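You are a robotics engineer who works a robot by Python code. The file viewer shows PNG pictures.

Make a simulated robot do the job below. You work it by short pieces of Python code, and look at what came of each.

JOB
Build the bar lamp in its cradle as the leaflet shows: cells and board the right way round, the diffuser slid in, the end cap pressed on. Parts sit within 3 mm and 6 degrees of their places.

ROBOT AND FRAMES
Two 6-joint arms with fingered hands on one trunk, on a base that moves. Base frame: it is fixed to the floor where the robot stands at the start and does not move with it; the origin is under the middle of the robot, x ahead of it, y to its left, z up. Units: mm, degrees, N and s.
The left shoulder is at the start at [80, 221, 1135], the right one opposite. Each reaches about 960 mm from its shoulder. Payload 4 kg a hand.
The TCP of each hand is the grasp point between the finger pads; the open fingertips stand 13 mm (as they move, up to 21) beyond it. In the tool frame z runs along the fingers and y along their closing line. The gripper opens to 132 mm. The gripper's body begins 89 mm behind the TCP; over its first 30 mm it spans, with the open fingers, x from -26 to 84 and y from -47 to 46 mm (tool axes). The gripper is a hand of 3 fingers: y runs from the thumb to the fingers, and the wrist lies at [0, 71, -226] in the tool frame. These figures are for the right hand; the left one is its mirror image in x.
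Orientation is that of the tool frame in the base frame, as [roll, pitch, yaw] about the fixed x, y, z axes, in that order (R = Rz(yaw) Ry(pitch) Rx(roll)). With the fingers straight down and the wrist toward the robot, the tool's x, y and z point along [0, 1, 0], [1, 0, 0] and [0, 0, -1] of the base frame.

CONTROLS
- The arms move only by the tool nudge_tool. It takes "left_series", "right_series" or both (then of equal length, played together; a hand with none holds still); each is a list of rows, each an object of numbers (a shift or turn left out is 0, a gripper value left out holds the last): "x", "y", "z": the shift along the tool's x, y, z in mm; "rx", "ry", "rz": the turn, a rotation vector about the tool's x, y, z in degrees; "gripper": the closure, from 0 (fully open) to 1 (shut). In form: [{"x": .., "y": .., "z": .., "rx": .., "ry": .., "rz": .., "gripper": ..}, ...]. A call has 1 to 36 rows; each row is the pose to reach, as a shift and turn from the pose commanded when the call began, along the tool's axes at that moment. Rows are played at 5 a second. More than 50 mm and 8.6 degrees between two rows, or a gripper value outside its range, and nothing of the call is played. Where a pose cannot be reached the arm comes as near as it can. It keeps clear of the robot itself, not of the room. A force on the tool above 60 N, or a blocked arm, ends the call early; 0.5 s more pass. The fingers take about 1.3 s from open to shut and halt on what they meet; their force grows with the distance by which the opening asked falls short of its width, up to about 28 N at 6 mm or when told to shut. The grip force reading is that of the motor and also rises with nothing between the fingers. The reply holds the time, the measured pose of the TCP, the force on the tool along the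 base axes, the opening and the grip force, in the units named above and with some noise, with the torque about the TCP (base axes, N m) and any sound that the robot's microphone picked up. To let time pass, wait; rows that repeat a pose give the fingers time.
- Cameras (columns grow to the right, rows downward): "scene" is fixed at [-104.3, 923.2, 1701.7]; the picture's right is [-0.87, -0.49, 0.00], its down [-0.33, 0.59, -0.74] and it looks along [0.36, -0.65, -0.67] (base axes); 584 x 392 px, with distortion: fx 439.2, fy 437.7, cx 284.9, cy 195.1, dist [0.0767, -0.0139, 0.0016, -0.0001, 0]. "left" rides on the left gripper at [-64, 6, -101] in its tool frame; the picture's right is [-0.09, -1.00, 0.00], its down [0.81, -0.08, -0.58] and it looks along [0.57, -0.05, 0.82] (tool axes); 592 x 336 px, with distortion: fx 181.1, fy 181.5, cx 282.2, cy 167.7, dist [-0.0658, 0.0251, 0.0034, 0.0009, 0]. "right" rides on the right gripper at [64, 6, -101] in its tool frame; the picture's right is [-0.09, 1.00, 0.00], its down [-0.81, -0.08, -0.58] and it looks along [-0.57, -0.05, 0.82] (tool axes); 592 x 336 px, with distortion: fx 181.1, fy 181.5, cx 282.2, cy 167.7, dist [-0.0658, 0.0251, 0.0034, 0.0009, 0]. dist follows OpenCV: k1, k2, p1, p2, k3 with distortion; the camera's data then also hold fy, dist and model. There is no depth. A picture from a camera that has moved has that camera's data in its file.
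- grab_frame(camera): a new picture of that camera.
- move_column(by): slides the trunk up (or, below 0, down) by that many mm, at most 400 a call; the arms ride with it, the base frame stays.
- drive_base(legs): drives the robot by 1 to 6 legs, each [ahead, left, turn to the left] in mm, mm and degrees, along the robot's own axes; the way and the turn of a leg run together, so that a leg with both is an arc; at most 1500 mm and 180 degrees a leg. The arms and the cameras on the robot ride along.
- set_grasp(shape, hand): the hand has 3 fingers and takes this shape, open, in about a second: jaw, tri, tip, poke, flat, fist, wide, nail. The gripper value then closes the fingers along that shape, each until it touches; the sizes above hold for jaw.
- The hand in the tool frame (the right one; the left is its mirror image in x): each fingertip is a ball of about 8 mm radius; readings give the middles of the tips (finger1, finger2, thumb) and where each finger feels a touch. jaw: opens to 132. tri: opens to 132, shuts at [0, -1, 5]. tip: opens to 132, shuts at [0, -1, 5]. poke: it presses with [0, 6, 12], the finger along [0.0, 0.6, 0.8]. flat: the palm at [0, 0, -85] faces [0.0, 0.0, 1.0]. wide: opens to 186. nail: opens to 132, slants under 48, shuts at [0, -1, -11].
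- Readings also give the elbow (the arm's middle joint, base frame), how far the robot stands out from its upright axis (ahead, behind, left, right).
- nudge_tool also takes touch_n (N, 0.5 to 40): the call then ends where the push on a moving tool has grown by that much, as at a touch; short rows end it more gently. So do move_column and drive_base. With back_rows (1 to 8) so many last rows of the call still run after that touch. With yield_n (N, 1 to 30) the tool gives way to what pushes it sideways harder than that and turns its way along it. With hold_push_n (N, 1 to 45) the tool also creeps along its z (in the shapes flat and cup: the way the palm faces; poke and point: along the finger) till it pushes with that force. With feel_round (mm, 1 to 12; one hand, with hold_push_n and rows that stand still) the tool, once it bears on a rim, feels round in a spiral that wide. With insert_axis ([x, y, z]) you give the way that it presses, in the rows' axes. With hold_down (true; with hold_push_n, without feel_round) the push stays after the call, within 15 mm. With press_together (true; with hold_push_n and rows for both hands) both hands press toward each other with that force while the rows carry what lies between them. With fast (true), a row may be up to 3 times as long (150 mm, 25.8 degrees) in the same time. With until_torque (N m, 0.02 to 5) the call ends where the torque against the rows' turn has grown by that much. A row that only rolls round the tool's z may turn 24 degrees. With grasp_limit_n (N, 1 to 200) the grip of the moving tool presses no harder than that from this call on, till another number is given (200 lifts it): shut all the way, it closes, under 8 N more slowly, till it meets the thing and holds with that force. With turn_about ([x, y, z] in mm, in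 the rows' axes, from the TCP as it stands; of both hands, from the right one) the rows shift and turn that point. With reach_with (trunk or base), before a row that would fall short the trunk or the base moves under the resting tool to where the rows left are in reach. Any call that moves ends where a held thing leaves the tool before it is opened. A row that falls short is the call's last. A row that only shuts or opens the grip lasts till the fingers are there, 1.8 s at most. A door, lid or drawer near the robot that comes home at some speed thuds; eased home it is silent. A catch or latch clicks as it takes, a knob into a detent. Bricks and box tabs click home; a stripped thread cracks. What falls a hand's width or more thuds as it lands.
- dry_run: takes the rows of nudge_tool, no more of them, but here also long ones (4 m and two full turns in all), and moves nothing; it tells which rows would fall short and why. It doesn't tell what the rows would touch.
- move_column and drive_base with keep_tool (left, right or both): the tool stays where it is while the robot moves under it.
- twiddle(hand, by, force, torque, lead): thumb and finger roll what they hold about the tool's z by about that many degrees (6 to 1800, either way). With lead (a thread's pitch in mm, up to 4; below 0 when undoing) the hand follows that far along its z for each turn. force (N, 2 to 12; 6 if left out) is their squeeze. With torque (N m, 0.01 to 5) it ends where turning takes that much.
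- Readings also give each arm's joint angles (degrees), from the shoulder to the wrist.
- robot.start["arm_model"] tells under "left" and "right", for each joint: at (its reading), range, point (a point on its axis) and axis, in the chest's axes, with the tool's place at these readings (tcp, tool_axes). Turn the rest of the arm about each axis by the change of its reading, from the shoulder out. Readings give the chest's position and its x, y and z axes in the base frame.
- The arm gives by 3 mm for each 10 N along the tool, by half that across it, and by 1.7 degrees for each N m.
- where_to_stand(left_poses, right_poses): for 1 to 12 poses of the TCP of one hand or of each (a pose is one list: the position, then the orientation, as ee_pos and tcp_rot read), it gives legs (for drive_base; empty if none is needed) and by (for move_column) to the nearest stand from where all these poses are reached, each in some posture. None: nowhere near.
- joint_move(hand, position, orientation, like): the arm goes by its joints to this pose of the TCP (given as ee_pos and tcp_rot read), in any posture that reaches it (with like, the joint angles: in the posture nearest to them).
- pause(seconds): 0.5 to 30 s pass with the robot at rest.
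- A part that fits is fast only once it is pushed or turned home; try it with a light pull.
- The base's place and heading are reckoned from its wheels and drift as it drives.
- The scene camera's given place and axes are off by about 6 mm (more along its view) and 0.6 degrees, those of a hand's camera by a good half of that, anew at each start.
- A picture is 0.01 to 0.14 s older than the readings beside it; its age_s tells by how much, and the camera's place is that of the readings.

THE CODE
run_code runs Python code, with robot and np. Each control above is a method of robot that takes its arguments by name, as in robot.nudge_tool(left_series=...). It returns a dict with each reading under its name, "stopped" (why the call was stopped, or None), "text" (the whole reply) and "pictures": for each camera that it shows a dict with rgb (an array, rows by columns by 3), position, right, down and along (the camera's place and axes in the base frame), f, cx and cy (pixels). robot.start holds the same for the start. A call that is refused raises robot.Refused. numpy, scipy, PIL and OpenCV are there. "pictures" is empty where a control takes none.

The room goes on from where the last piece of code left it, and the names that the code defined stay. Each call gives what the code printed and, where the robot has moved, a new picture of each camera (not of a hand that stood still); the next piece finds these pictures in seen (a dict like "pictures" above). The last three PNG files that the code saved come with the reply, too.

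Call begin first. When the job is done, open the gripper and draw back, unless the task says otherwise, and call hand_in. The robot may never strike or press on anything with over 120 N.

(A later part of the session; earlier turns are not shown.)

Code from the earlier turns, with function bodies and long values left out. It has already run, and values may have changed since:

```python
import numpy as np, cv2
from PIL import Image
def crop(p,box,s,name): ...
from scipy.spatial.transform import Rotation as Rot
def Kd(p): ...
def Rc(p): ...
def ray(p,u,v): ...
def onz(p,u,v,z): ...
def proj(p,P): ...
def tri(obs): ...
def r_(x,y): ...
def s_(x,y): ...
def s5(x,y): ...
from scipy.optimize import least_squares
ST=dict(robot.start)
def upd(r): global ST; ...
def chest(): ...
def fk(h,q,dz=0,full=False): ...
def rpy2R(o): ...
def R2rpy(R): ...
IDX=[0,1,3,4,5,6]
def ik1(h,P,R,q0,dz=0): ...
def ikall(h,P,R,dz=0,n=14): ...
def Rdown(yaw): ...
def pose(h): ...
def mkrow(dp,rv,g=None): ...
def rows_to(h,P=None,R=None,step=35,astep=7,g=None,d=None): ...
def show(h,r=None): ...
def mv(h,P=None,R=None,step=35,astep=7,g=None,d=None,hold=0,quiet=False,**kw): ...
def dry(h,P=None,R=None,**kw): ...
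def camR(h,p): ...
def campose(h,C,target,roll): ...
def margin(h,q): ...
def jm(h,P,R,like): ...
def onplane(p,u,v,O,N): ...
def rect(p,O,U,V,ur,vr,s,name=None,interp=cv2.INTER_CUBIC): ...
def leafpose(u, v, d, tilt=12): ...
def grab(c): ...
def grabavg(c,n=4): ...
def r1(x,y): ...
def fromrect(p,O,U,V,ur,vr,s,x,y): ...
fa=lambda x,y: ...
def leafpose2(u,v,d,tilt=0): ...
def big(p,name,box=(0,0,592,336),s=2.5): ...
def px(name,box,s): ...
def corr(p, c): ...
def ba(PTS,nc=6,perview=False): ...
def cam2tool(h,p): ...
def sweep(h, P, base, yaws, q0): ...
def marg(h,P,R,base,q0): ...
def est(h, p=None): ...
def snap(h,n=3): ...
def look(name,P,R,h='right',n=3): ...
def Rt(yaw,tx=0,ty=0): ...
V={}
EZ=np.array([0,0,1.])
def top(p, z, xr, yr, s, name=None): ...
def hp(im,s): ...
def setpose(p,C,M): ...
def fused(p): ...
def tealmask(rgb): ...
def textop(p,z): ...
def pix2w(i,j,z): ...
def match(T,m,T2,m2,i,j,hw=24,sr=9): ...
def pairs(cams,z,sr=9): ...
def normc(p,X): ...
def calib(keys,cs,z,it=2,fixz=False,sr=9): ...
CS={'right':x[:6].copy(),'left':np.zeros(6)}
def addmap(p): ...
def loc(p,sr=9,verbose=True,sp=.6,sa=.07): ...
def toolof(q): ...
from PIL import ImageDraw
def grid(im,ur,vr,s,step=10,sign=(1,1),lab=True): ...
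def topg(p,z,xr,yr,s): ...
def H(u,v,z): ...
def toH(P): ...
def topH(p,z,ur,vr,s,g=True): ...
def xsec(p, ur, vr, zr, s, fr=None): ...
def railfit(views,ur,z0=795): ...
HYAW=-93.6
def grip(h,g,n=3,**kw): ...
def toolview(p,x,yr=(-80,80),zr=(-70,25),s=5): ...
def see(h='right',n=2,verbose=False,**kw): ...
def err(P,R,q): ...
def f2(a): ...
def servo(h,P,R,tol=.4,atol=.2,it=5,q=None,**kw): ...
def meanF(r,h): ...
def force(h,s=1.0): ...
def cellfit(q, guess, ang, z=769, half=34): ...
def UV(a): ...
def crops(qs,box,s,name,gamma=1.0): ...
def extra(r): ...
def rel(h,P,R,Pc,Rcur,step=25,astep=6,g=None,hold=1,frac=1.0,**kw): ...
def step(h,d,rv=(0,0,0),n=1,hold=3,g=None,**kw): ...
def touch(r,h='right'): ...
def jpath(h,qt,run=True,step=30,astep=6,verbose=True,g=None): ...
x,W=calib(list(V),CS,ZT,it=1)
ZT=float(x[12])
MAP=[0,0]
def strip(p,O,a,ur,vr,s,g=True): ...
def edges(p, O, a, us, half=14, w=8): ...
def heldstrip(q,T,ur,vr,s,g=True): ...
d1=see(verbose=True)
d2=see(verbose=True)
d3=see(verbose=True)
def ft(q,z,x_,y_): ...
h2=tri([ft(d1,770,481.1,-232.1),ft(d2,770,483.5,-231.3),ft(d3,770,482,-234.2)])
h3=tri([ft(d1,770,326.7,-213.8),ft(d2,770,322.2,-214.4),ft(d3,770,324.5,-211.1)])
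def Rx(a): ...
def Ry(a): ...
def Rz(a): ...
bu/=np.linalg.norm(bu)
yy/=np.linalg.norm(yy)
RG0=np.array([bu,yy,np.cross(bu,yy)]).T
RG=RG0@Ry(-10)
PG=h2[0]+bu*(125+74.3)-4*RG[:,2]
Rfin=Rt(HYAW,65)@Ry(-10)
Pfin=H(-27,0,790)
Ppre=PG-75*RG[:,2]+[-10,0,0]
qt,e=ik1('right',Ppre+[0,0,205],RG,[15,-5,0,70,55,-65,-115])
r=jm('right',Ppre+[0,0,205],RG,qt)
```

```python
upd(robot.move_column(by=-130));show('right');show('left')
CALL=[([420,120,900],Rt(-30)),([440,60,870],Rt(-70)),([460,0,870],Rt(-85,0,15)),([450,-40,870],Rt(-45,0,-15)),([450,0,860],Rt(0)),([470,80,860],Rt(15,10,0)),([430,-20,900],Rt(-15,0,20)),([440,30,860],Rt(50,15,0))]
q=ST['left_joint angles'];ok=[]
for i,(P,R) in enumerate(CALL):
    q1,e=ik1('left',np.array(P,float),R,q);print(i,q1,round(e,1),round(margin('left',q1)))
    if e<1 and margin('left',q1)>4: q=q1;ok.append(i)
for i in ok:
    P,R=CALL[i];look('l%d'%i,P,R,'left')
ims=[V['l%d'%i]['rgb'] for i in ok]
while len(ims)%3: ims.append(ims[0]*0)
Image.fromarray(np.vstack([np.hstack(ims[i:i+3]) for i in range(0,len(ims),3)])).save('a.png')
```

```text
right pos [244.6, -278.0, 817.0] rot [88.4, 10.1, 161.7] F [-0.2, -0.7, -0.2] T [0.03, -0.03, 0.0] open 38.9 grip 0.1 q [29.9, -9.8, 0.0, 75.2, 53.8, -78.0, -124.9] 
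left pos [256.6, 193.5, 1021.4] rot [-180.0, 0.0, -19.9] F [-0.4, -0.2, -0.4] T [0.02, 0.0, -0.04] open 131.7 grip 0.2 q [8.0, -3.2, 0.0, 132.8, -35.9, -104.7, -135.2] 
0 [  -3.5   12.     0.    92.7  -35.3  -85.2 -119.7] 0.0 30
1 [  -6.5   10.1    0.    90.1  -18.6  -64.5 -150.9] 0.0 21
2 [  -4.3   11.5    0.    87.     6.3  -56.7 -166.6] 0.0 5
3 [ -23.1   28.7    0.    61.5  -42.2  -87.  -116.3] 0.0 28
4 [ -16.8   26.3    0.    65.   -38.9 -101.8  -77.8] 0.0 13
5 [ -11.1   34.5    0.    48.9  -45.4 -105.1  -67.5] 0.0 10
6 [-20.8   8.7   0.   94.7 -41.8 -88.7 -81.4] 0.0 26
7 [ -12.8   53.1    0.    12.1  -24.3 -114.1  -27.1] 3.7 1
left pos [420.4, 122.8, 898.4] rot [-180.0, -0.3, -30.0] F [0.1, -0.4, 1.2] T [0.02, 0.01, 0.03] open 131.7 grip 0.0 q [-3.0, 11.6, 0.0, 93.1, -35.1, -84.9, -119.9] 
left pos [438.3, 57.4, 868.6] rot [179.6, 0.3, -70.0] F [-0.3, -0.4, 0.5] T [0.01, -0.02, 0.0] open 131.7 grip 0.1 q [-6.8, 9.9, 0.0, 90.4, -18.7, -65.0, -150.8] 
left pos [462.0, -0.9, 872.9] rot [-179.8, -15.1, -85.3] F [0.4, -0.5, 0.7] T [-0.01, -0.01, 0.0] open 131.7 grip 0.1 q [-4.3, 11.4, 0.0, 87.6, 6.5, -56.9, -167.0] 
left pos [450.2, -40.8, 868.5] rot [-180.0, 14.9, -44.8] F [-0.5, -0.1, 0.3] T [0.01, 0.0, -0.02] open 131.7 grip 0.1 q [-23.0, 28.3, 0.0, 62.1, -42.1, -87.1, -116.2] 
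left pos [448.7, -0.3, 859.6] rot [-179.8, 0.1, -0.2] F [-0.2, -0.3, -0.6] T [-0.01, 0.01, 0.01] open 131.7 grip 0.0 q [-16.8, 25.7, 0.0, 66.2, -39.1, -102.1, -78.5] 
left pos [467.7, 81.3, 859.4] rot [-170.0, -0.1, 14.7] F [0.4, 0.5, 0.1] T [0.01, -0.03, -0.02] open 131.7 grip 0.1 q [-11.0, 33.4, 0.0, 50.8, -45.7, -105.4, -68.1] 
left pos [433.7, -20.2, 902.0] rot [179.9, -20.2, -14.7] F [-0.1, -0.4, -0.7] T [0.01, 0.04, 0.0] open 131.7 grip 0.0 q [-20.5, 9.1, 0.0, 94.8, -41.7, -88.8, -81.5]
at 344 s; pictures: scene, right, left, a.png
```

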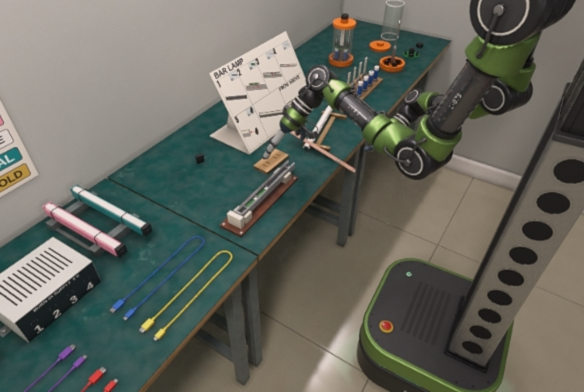

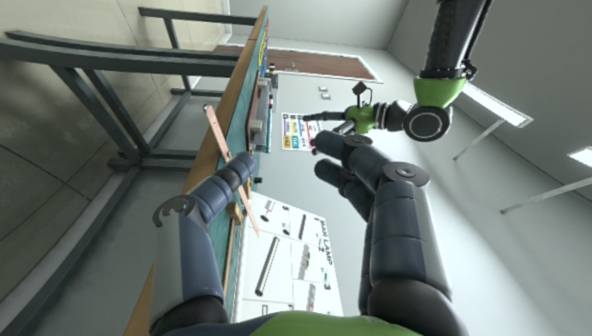

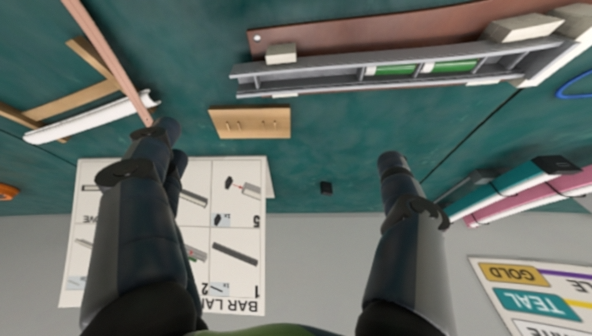

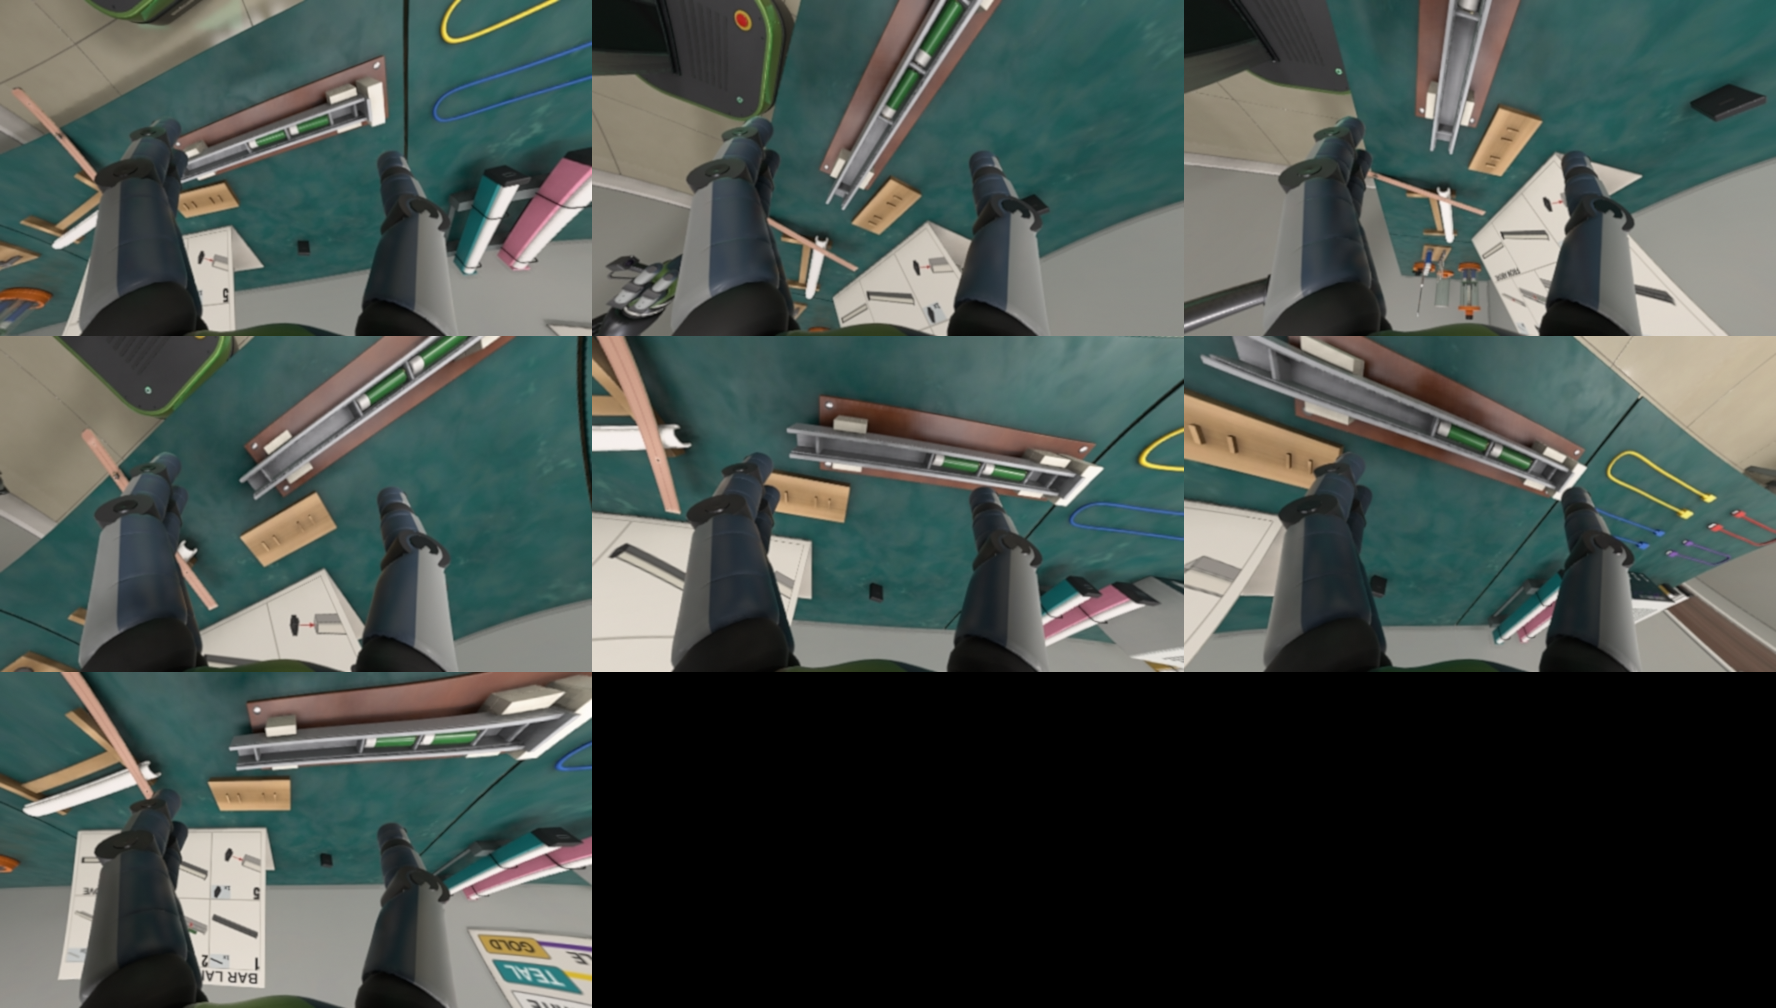

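```python
def mapmatch(q,sr=9,stp=20):
    Tm=(MAP[0]/(MAP[1]+1e-9)).astype(np.float32);mm=(MAP[1]>0).astype(np.float32)
    T,m=textop(q,ZT);Xa=[];Xb=[]
    for i in range(40,T.shape[0]-40,stp):
        for j in range(40,T.shape[1]-40,stp):
            if not(m[i,j] and mm[i,j]): continue
            r=match(Tm,mm,T,m,i,j,sr=sr)
            if r: Xa.append(pix2w(i,j,ZT));Xb.append(pix2w(i+r[0],j+r[1],ZT))
    return (np.array(Xa),normc(q,np.array(Xb))) if Xa else (np.zeros((0,3)),np.zeros((0,3)))
keys=[k for k in V if k[0]=='l'];base=[fused(V[k]) for k in keys];xl=np.zeros(6+6*len(keys))
cams=lambda x:[corr(corr(b,x[:6]),x[6+6*i:12+6*i]) for i,b in enumerate(base)]
for it in range(2):
    M=[mapmatch(q,14 if it==0 else 6) for q in cams(xl)];print([len(m[0]) for m in M])
    def res(x):
        out=[]
        for q,(Xa,nn) in zip(cams(x),M):
            d=nn@Rc(q).T;o=q['position'];out.append(((o+d*((ZT-o[2])/d[:,2:])-Xa)[:,:2]/.7).ravel())
        pv=x[6:].reshape(-1,6)
        return np.concatenate(out+[x[:3]/.5,x[3:6]/4,(pv[:,:3]/.07).ravel(),(pv[:,3:]/.6).ravel()])
    s=least_squares(res,xl,loss='soft_l1');xl=s.x;print(f2(xl[:6]),np.median(np.abs(s.fun))*.7)
print(np.round(xl[6:].reshape(-1,6),2).tolist())
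CS['left']=xl[:6].copy()
for k,q in zip(keys,cams(xl)): W[k]=q
print(railfit([W[k] for k in ['l1','l2','l3','l4','l6']],(72,120))[0])
for P,R in [([300,-90,850],Rt(-30,0,-10)),([290,-100,840],Rt(-45,0,-10)),([300,-120,850],Rt(-20,0,0))]:
    print(ik1('left',np.array(P,float),R,ST['left_joint angles']))
```

```text
[288, 254, 166, 270, 253, 257, 210]
[-0.22, -0.08, 0.1, -1.06, 1.73, 3.85] 0.1537818784575613
[291, 254, 161, 275, 246, 246, 213]
[-0.22, -0.09, 0.1, -1.01, 1.75, 3.87] 0.14164323704534354
[[-0.0, -0.02, -0.0, 0.08, 0.31, -0.7], [0.01, 0.06, 0.06, 1.38, 0.77, 0.04], [0.02, 0.0, 0.07, 1.33, -0.26, 0.86], [0.01, -0.02, -0.02, -0.08, 0.75, 0.73], [0.04, -0.03, -0.07, -0.21, -0.57, -0.87], [-0.04, 0.03, -0.06, -1.08, -0.63, -0.42], [-0.09, -0.01, 0.02, -0.52, -0.1, 0.45]]
[(np.float64(-11.95), np.float64(794.16)), (np.float64(12.01), np.float64(794.01))]
(array([ -34.8,   10.4,    0. ,   85.9,  -40.8, -105.5,  -96.9]), np.float64(1.9316387709377013e-13))
(array([ -37.9,    7.1,    0. ,   88.4,  -41.2,  -97.1, -105.4]), np.float64(2.7271178271773095e-13))
(array([ -38.2,    8.9,    0. ,   88.3,  -39.7, -107.2,  -80.6]), np.float64(2.394606726892243e-13))
at 344 s; pictures: none, as the robot has not moved
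```

```python
mv('left',[300,-100,850],Rt(-35,0,-10),quiet=True)
Lq=see('left',verbose=True)
print(ik1('right',PG,RG,ST['right_joint angles']))
mv('right',Ppre,RG,step=20)
def seeraw(h='right',n=2):
    p=snap(h,n);q=corr(fused(p),CS[h]);q['tool']=toolof(q);return q
Rq=seeraw()
Lq=see('left',verbose=True)
bv=np.cross(EZ,bu);bv/=np.linalg.norm(bv);bn=np.cross(bu,bv)
def planeview(q,O,U,Vv,ur,vr,s,g=True):
    im=rect(q,O,U,Vv,ur,vr,s);return grid(im,ur,vr,s,10 if s<8 else 5) if g else im
O_=h2[0]+74.3*bu
Image.fromarray(np.vstack([planeview(q,O_,bu,bv,(-150,165),(-20,20),5) for q in (d2,d3,Lq,W['l0'],W['l3'])])).save('a.png')
crop(Rq,(150,40,450,260),4,'b.png')
```

```text
loc n 63 med 0.3 dpos [0.79, 0.1, -0.34] drot [-0.03, 0.02, -0.0]
(array([  13.3,    0.5,    0. ,   48.6,   66. ,  -57.9, -132.5]), np.float64(6.504864452212799e-13))
right pos [244.9, -279.2, 746.2] rot [87.9, 10.2, 161.7] F [0.3, 0.5, 0.7] T [-0.03, 0.0, 0.02] open 38.9 grip 0.0 q [30.0, -0.3, 0.0, 49.2, 58.4, -69.0, -139.4] 
   > right joints allow a turn about the tool's z of: [50.0, -20.0]
loc n 62 med 0.32 dpos [0.84, 0.14, -0.22] drot [-0.05, 0.01, -0.01]
at 347 s; pictures: scene, right, left, a.png, b.png
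```

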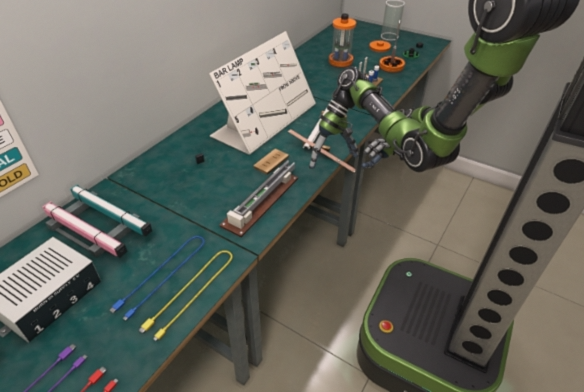

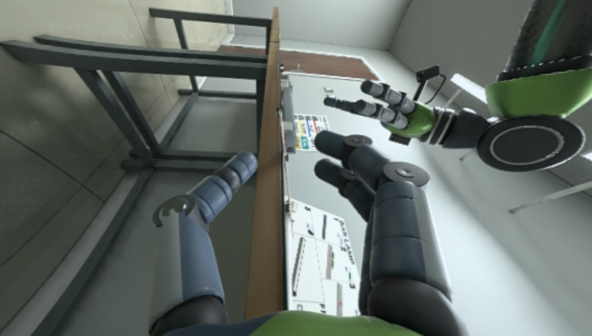

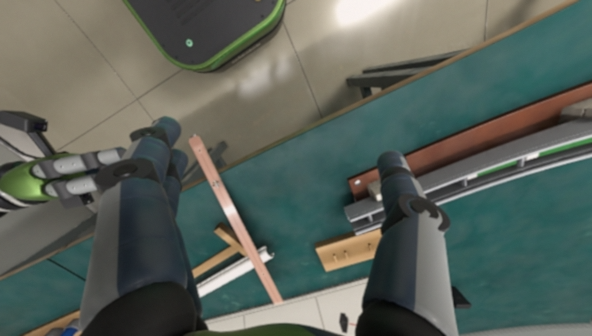

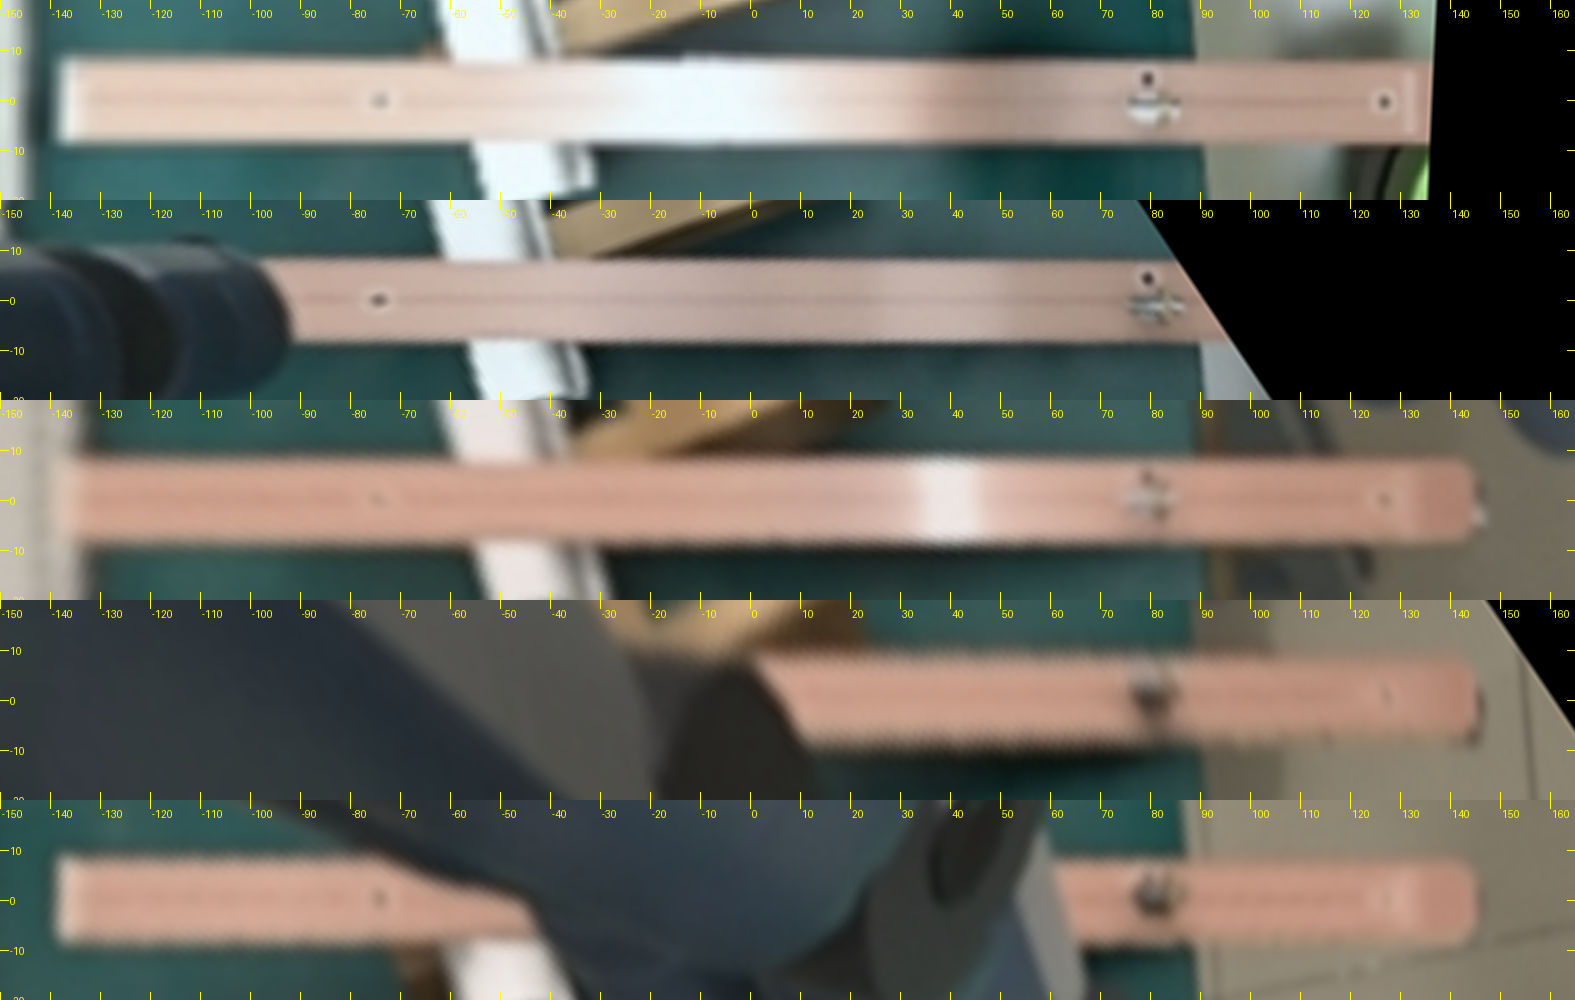

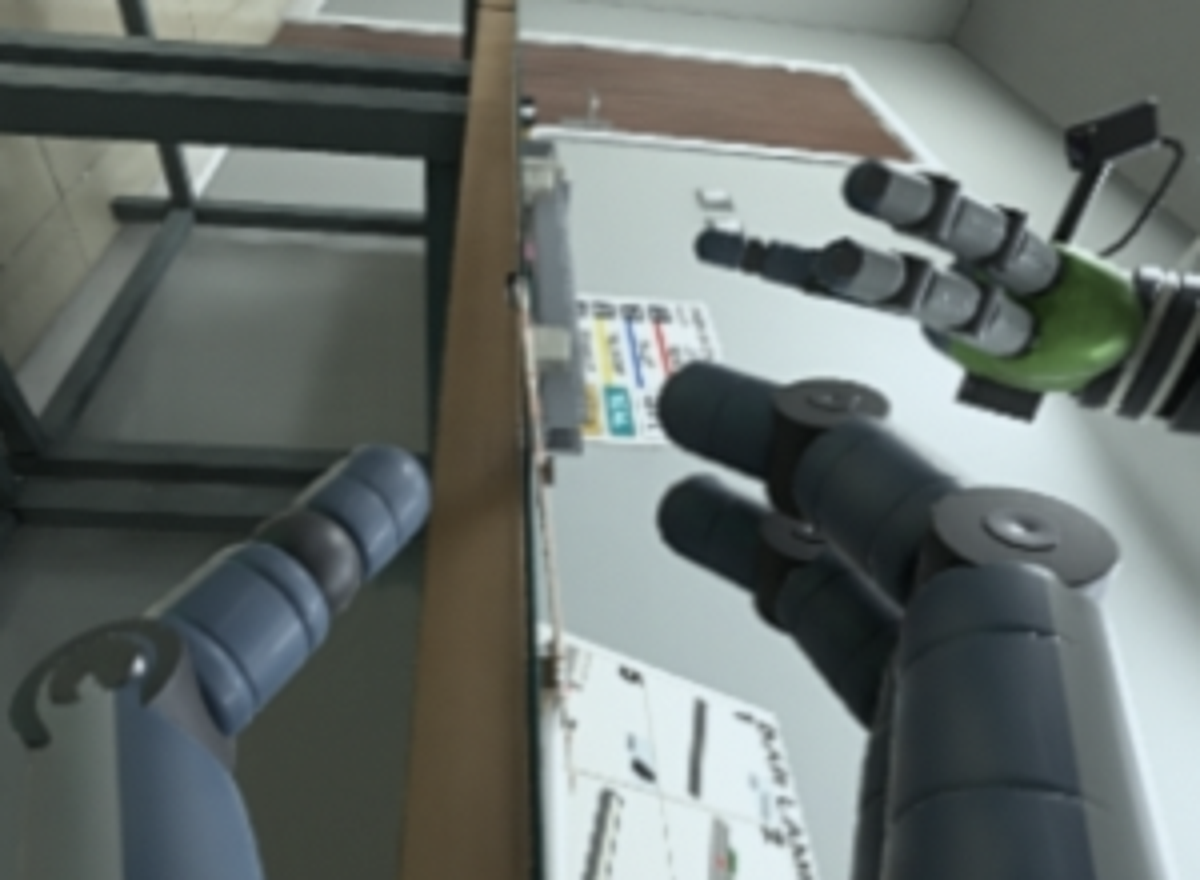

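```python
PG=O_+125*bu-0.8*yy-3.5*RG[:,2]
def servo2(h,P,R,tol=.8,atol=.4,it=4,q=None,fn=None,**kw):
    fn=fn or (lambda:seeraw(h,1));q=q or fn()
    for i in range(it):
        e,a=err(P,R,q);print('  err',f2(e),f2(a),'F',ST[h+'_ft_force'])
        if np.abs(e).max()<tol and np.abs(a).max()<atol: return q
        r=rel(h,P,R,*q['tool'],**kw);q=fn()
        if r['stopped']: break
    e,a=err(P,R,q);print('  end',f2(e),f2(a),'F',ST[h+'_ft_force']);return q
grip('right',0.76)
q=servo2('right',PG-28*RG[:,2],RG,tol=1.5,step=10,it=2,touch_n=4)
q=servo2('right',PG,RG,q=q,step=4,touch_n=4)
print(force('right'))
Lq=see('left',verbose=True);Rq=seeraw()
def mark(q,pts,box,s,name=None):
    I=Image.fromarray(q['rgb']).crop(box);I=I.resize((int(I.width*s),int(I.height*s)),Image.BICUBIC);d=ImageDraw.Draw(I)
    for u,v in proj(q,pts):
        X=(u-box[0]+.5)*s;Y=(v-box[1]+.5)*s;d.ellipse([X-2,Y-2,X+2,Y+2],fill=(255,0,0))
    if name:I.save(name)
    return np.array(I)
pts=[O_+s_*bu+v_*bv for s_ in (145,125,90,50,0) for v_ in (-8,8)]
mark(Rq,pts,(200,70,380,230),6,'a.png')
P,R=Rq['tool'];mark(Lq,[P+R@t for t in Rq['tips']]+pts,(60,60,300,240),5,'b.png');
```

```text
0.76 open 33.0 force 0.1 [[11.6, 24.6, 4.7], [-11.1, 23.9, 5.1], [0.1, -25.1, 3.8]]  ['left_mean force: [-0.01, -0.08, -0.02]', 'right_mean force: [0.11, 0.26, 0.21]', "right joints allow a turn about the tool's z of: [50.0, -20.0]"]
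  err [25.52, 45.06, -0.91] [0.11, 0.24, 0.11] F [0.1, -0.4, -1.1]
  err [-0.36, -1.64, 1.03] [-0.49, -0.08, 0.04] F [-0.1, 0.0, -0.4]
  end [0.1, -1.37, -1.61] [0.02, 0.11, 0.11] F [0.4, 0.0, 0.6]
  err [8.68, 25.27, -0.73] [0.02, 0.11, 0.11] F [0.4, 0.0, 0.6]
  err [0.9, 1.33, 2.04] [-0.06, 0.11, -0.04] F [0.6, -0.1, -0.6]
  err [0.06, 0.11, 0.83] [0.54, -0.29, -0.36] F [0.2, 0.4, 0.0]
  err [-1.06, -0.53, 1.05] [-0.24, -0.04, 0.13] F [1.0, -0.3, 0.2]
  end [-0.46, 0.04, -1.04] [0.13, 0.2, 0.1] F [0.2, 0.1, -0.5]
[-0.3  0.2 -0. ]
loc n 68 med 0.29 dpos [0.75, 0.08, -0.09] drot [-0.03, 0.01, 0.01]
at 356 s; pictures: scene, right, a.png, b.png
```

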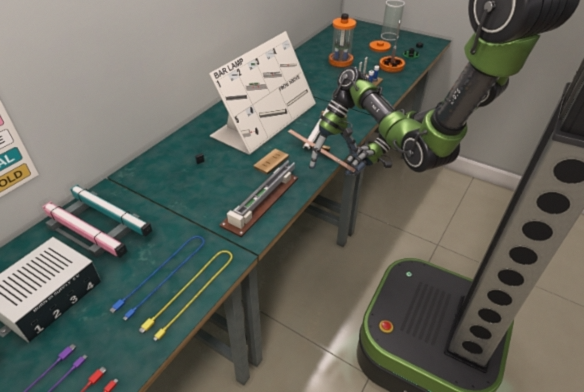

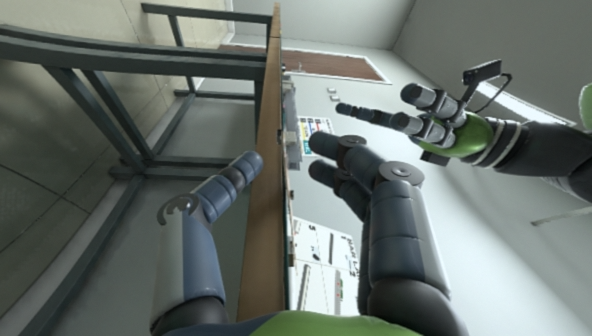

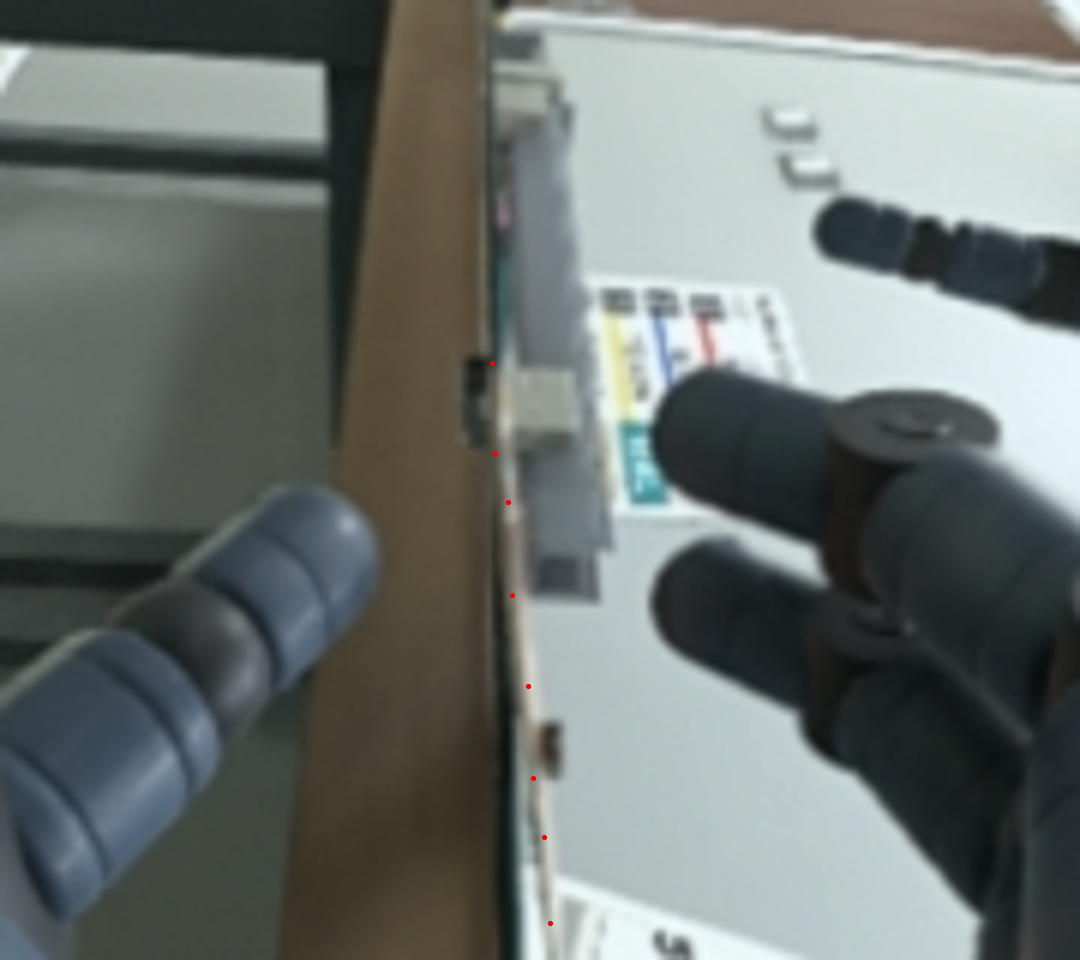

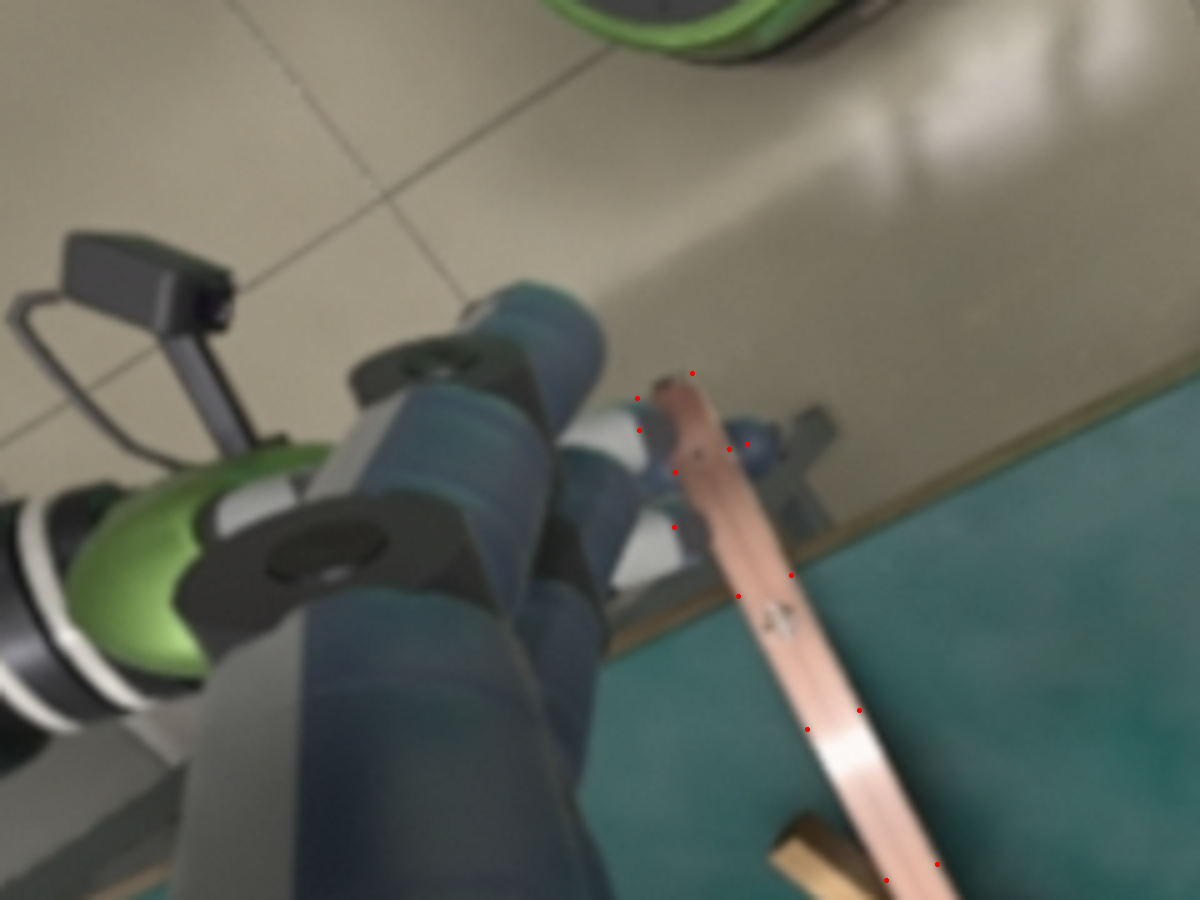

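```python
r=upd(robot.nudge_tool(right_series=[{'gripper':g} for g in (0.8,0.84,0.88,0.91,0.94,0.96,0.98,1,1,1,1)],grasp_limit_n=14));print(extra(r),touch(r),ST['right_opening'],ST['right_fingertips'],ST['right_grip_force'],meanF(r,'right'))
Lq=see('left');Rq=seeraw()
mark(Rq,pts,(200,70,380,300),4.5,'a.png')
P,R=Rq['tool'];mark(Lq,[P+R@t for t in Rq['tips']]+pts,(120,100,330,320),5,'b.png');
```

```text
[] ['right_touch: [[10.6, 2.1, 3.8], [-11.8, 2.4, 3.1], [-0.3, -0.1, 1.5]]'] 6.3 [[12.2, 7.4, 2.6], [-12.5, 8.2, 3.8], [-0.2, -7.1, 2.5]] 13.8 [ 0.1 -0.1  0.1]
at 360 s; pictures: scene, right, a.png, b.png
```

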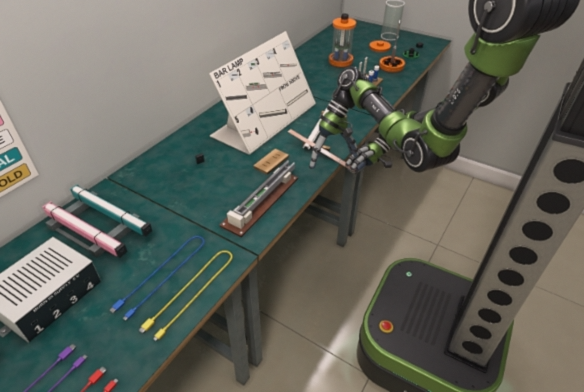

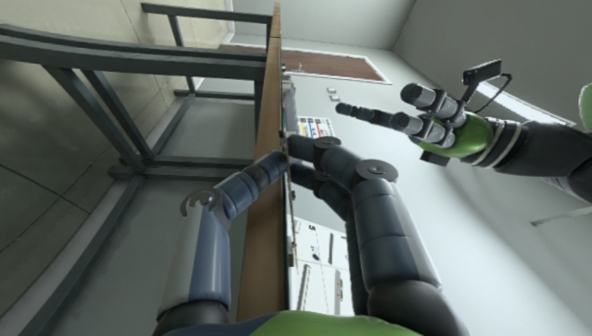

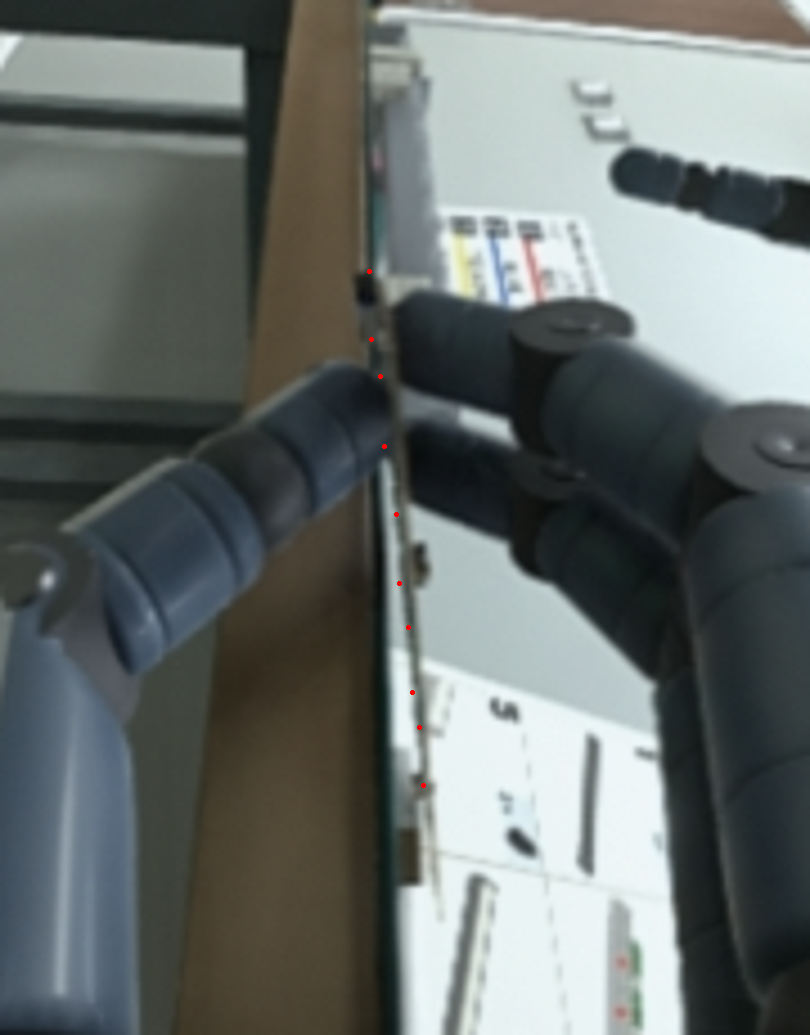

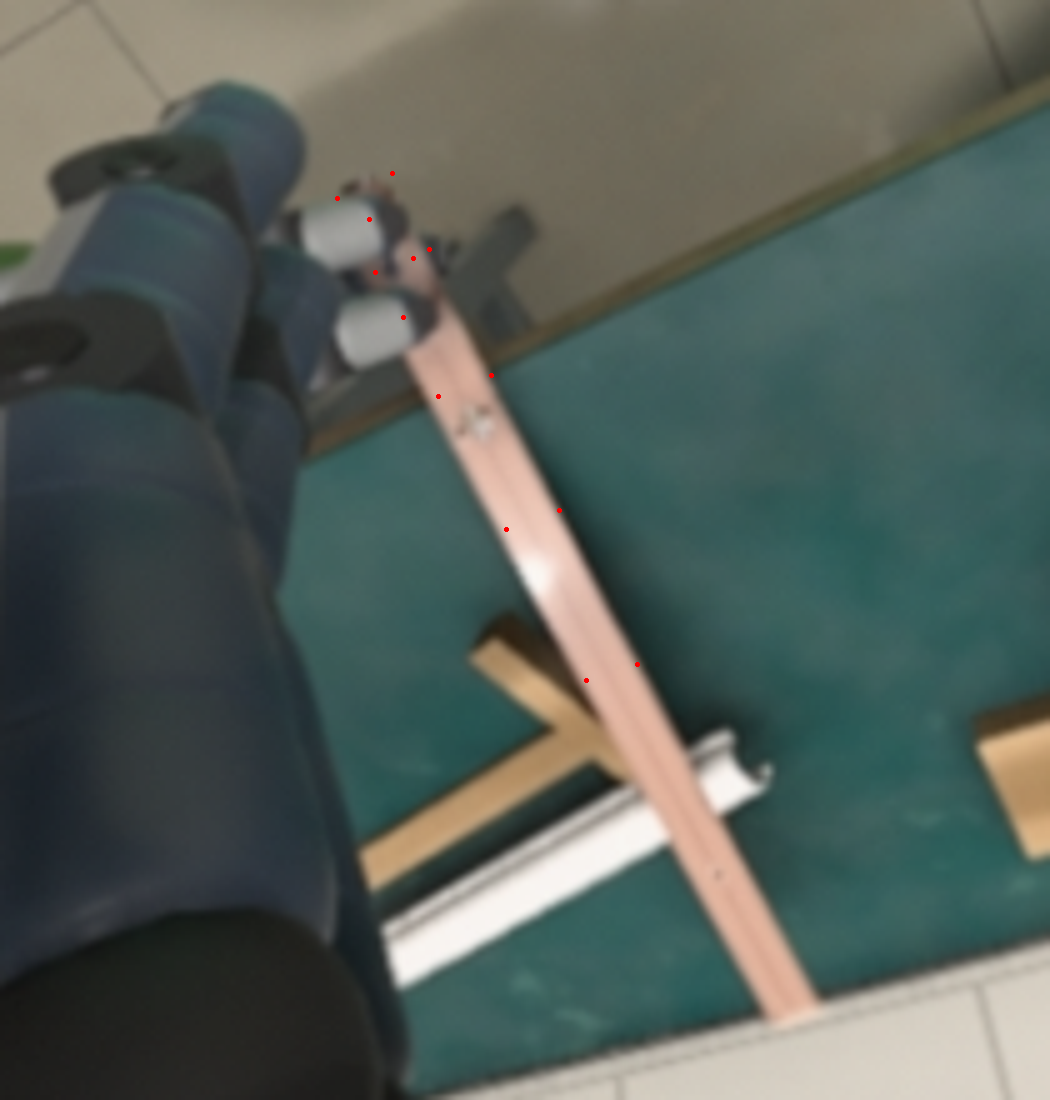

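```python
r=step('right',[0,0,20],n=5);a1=seeraw();l1=see('left');print(touch(r),ST['right_opening'],ST['right_fingertips'],ST['right_ft_force'])
r=upd(robot.pause(seconds=10));a2=seeraw();l2=see('left');print(touch(r),ST['right_opening'],ST['right_fingertips'],meanF(r,'right'))
crops([Rq,a1,a2],(240,100,340,290),5,'a.png')
crops([l1,l2],(130,90,330,336),4,'b.png')
```

```text
['right_touch: [[11.8, 2.4, 3.8], [-11.6, 1.4, 2.5], [1.0, -0.3, 2.8]]'] 5.5 [[11.7, 7.6, 3.5], [-12.3, 7.1, 2.7], [-0.2, -7.1, 2.5]] [1.0, 0.4, -0.6]
['right_touch: [[12.0, 0.5, 3.0], [-10.8, 0.4, 3.1], [0.0, -1.1, 2.7]]'] 4.2 [[12.2, 7.0, 4.9], [-12.3, 7.1, 2.7], [-0.2, -7.1, 2.5]] [ 0.   0.1 -0.1]
at 372 s; pictures: scene, right, a.png, b.png
```

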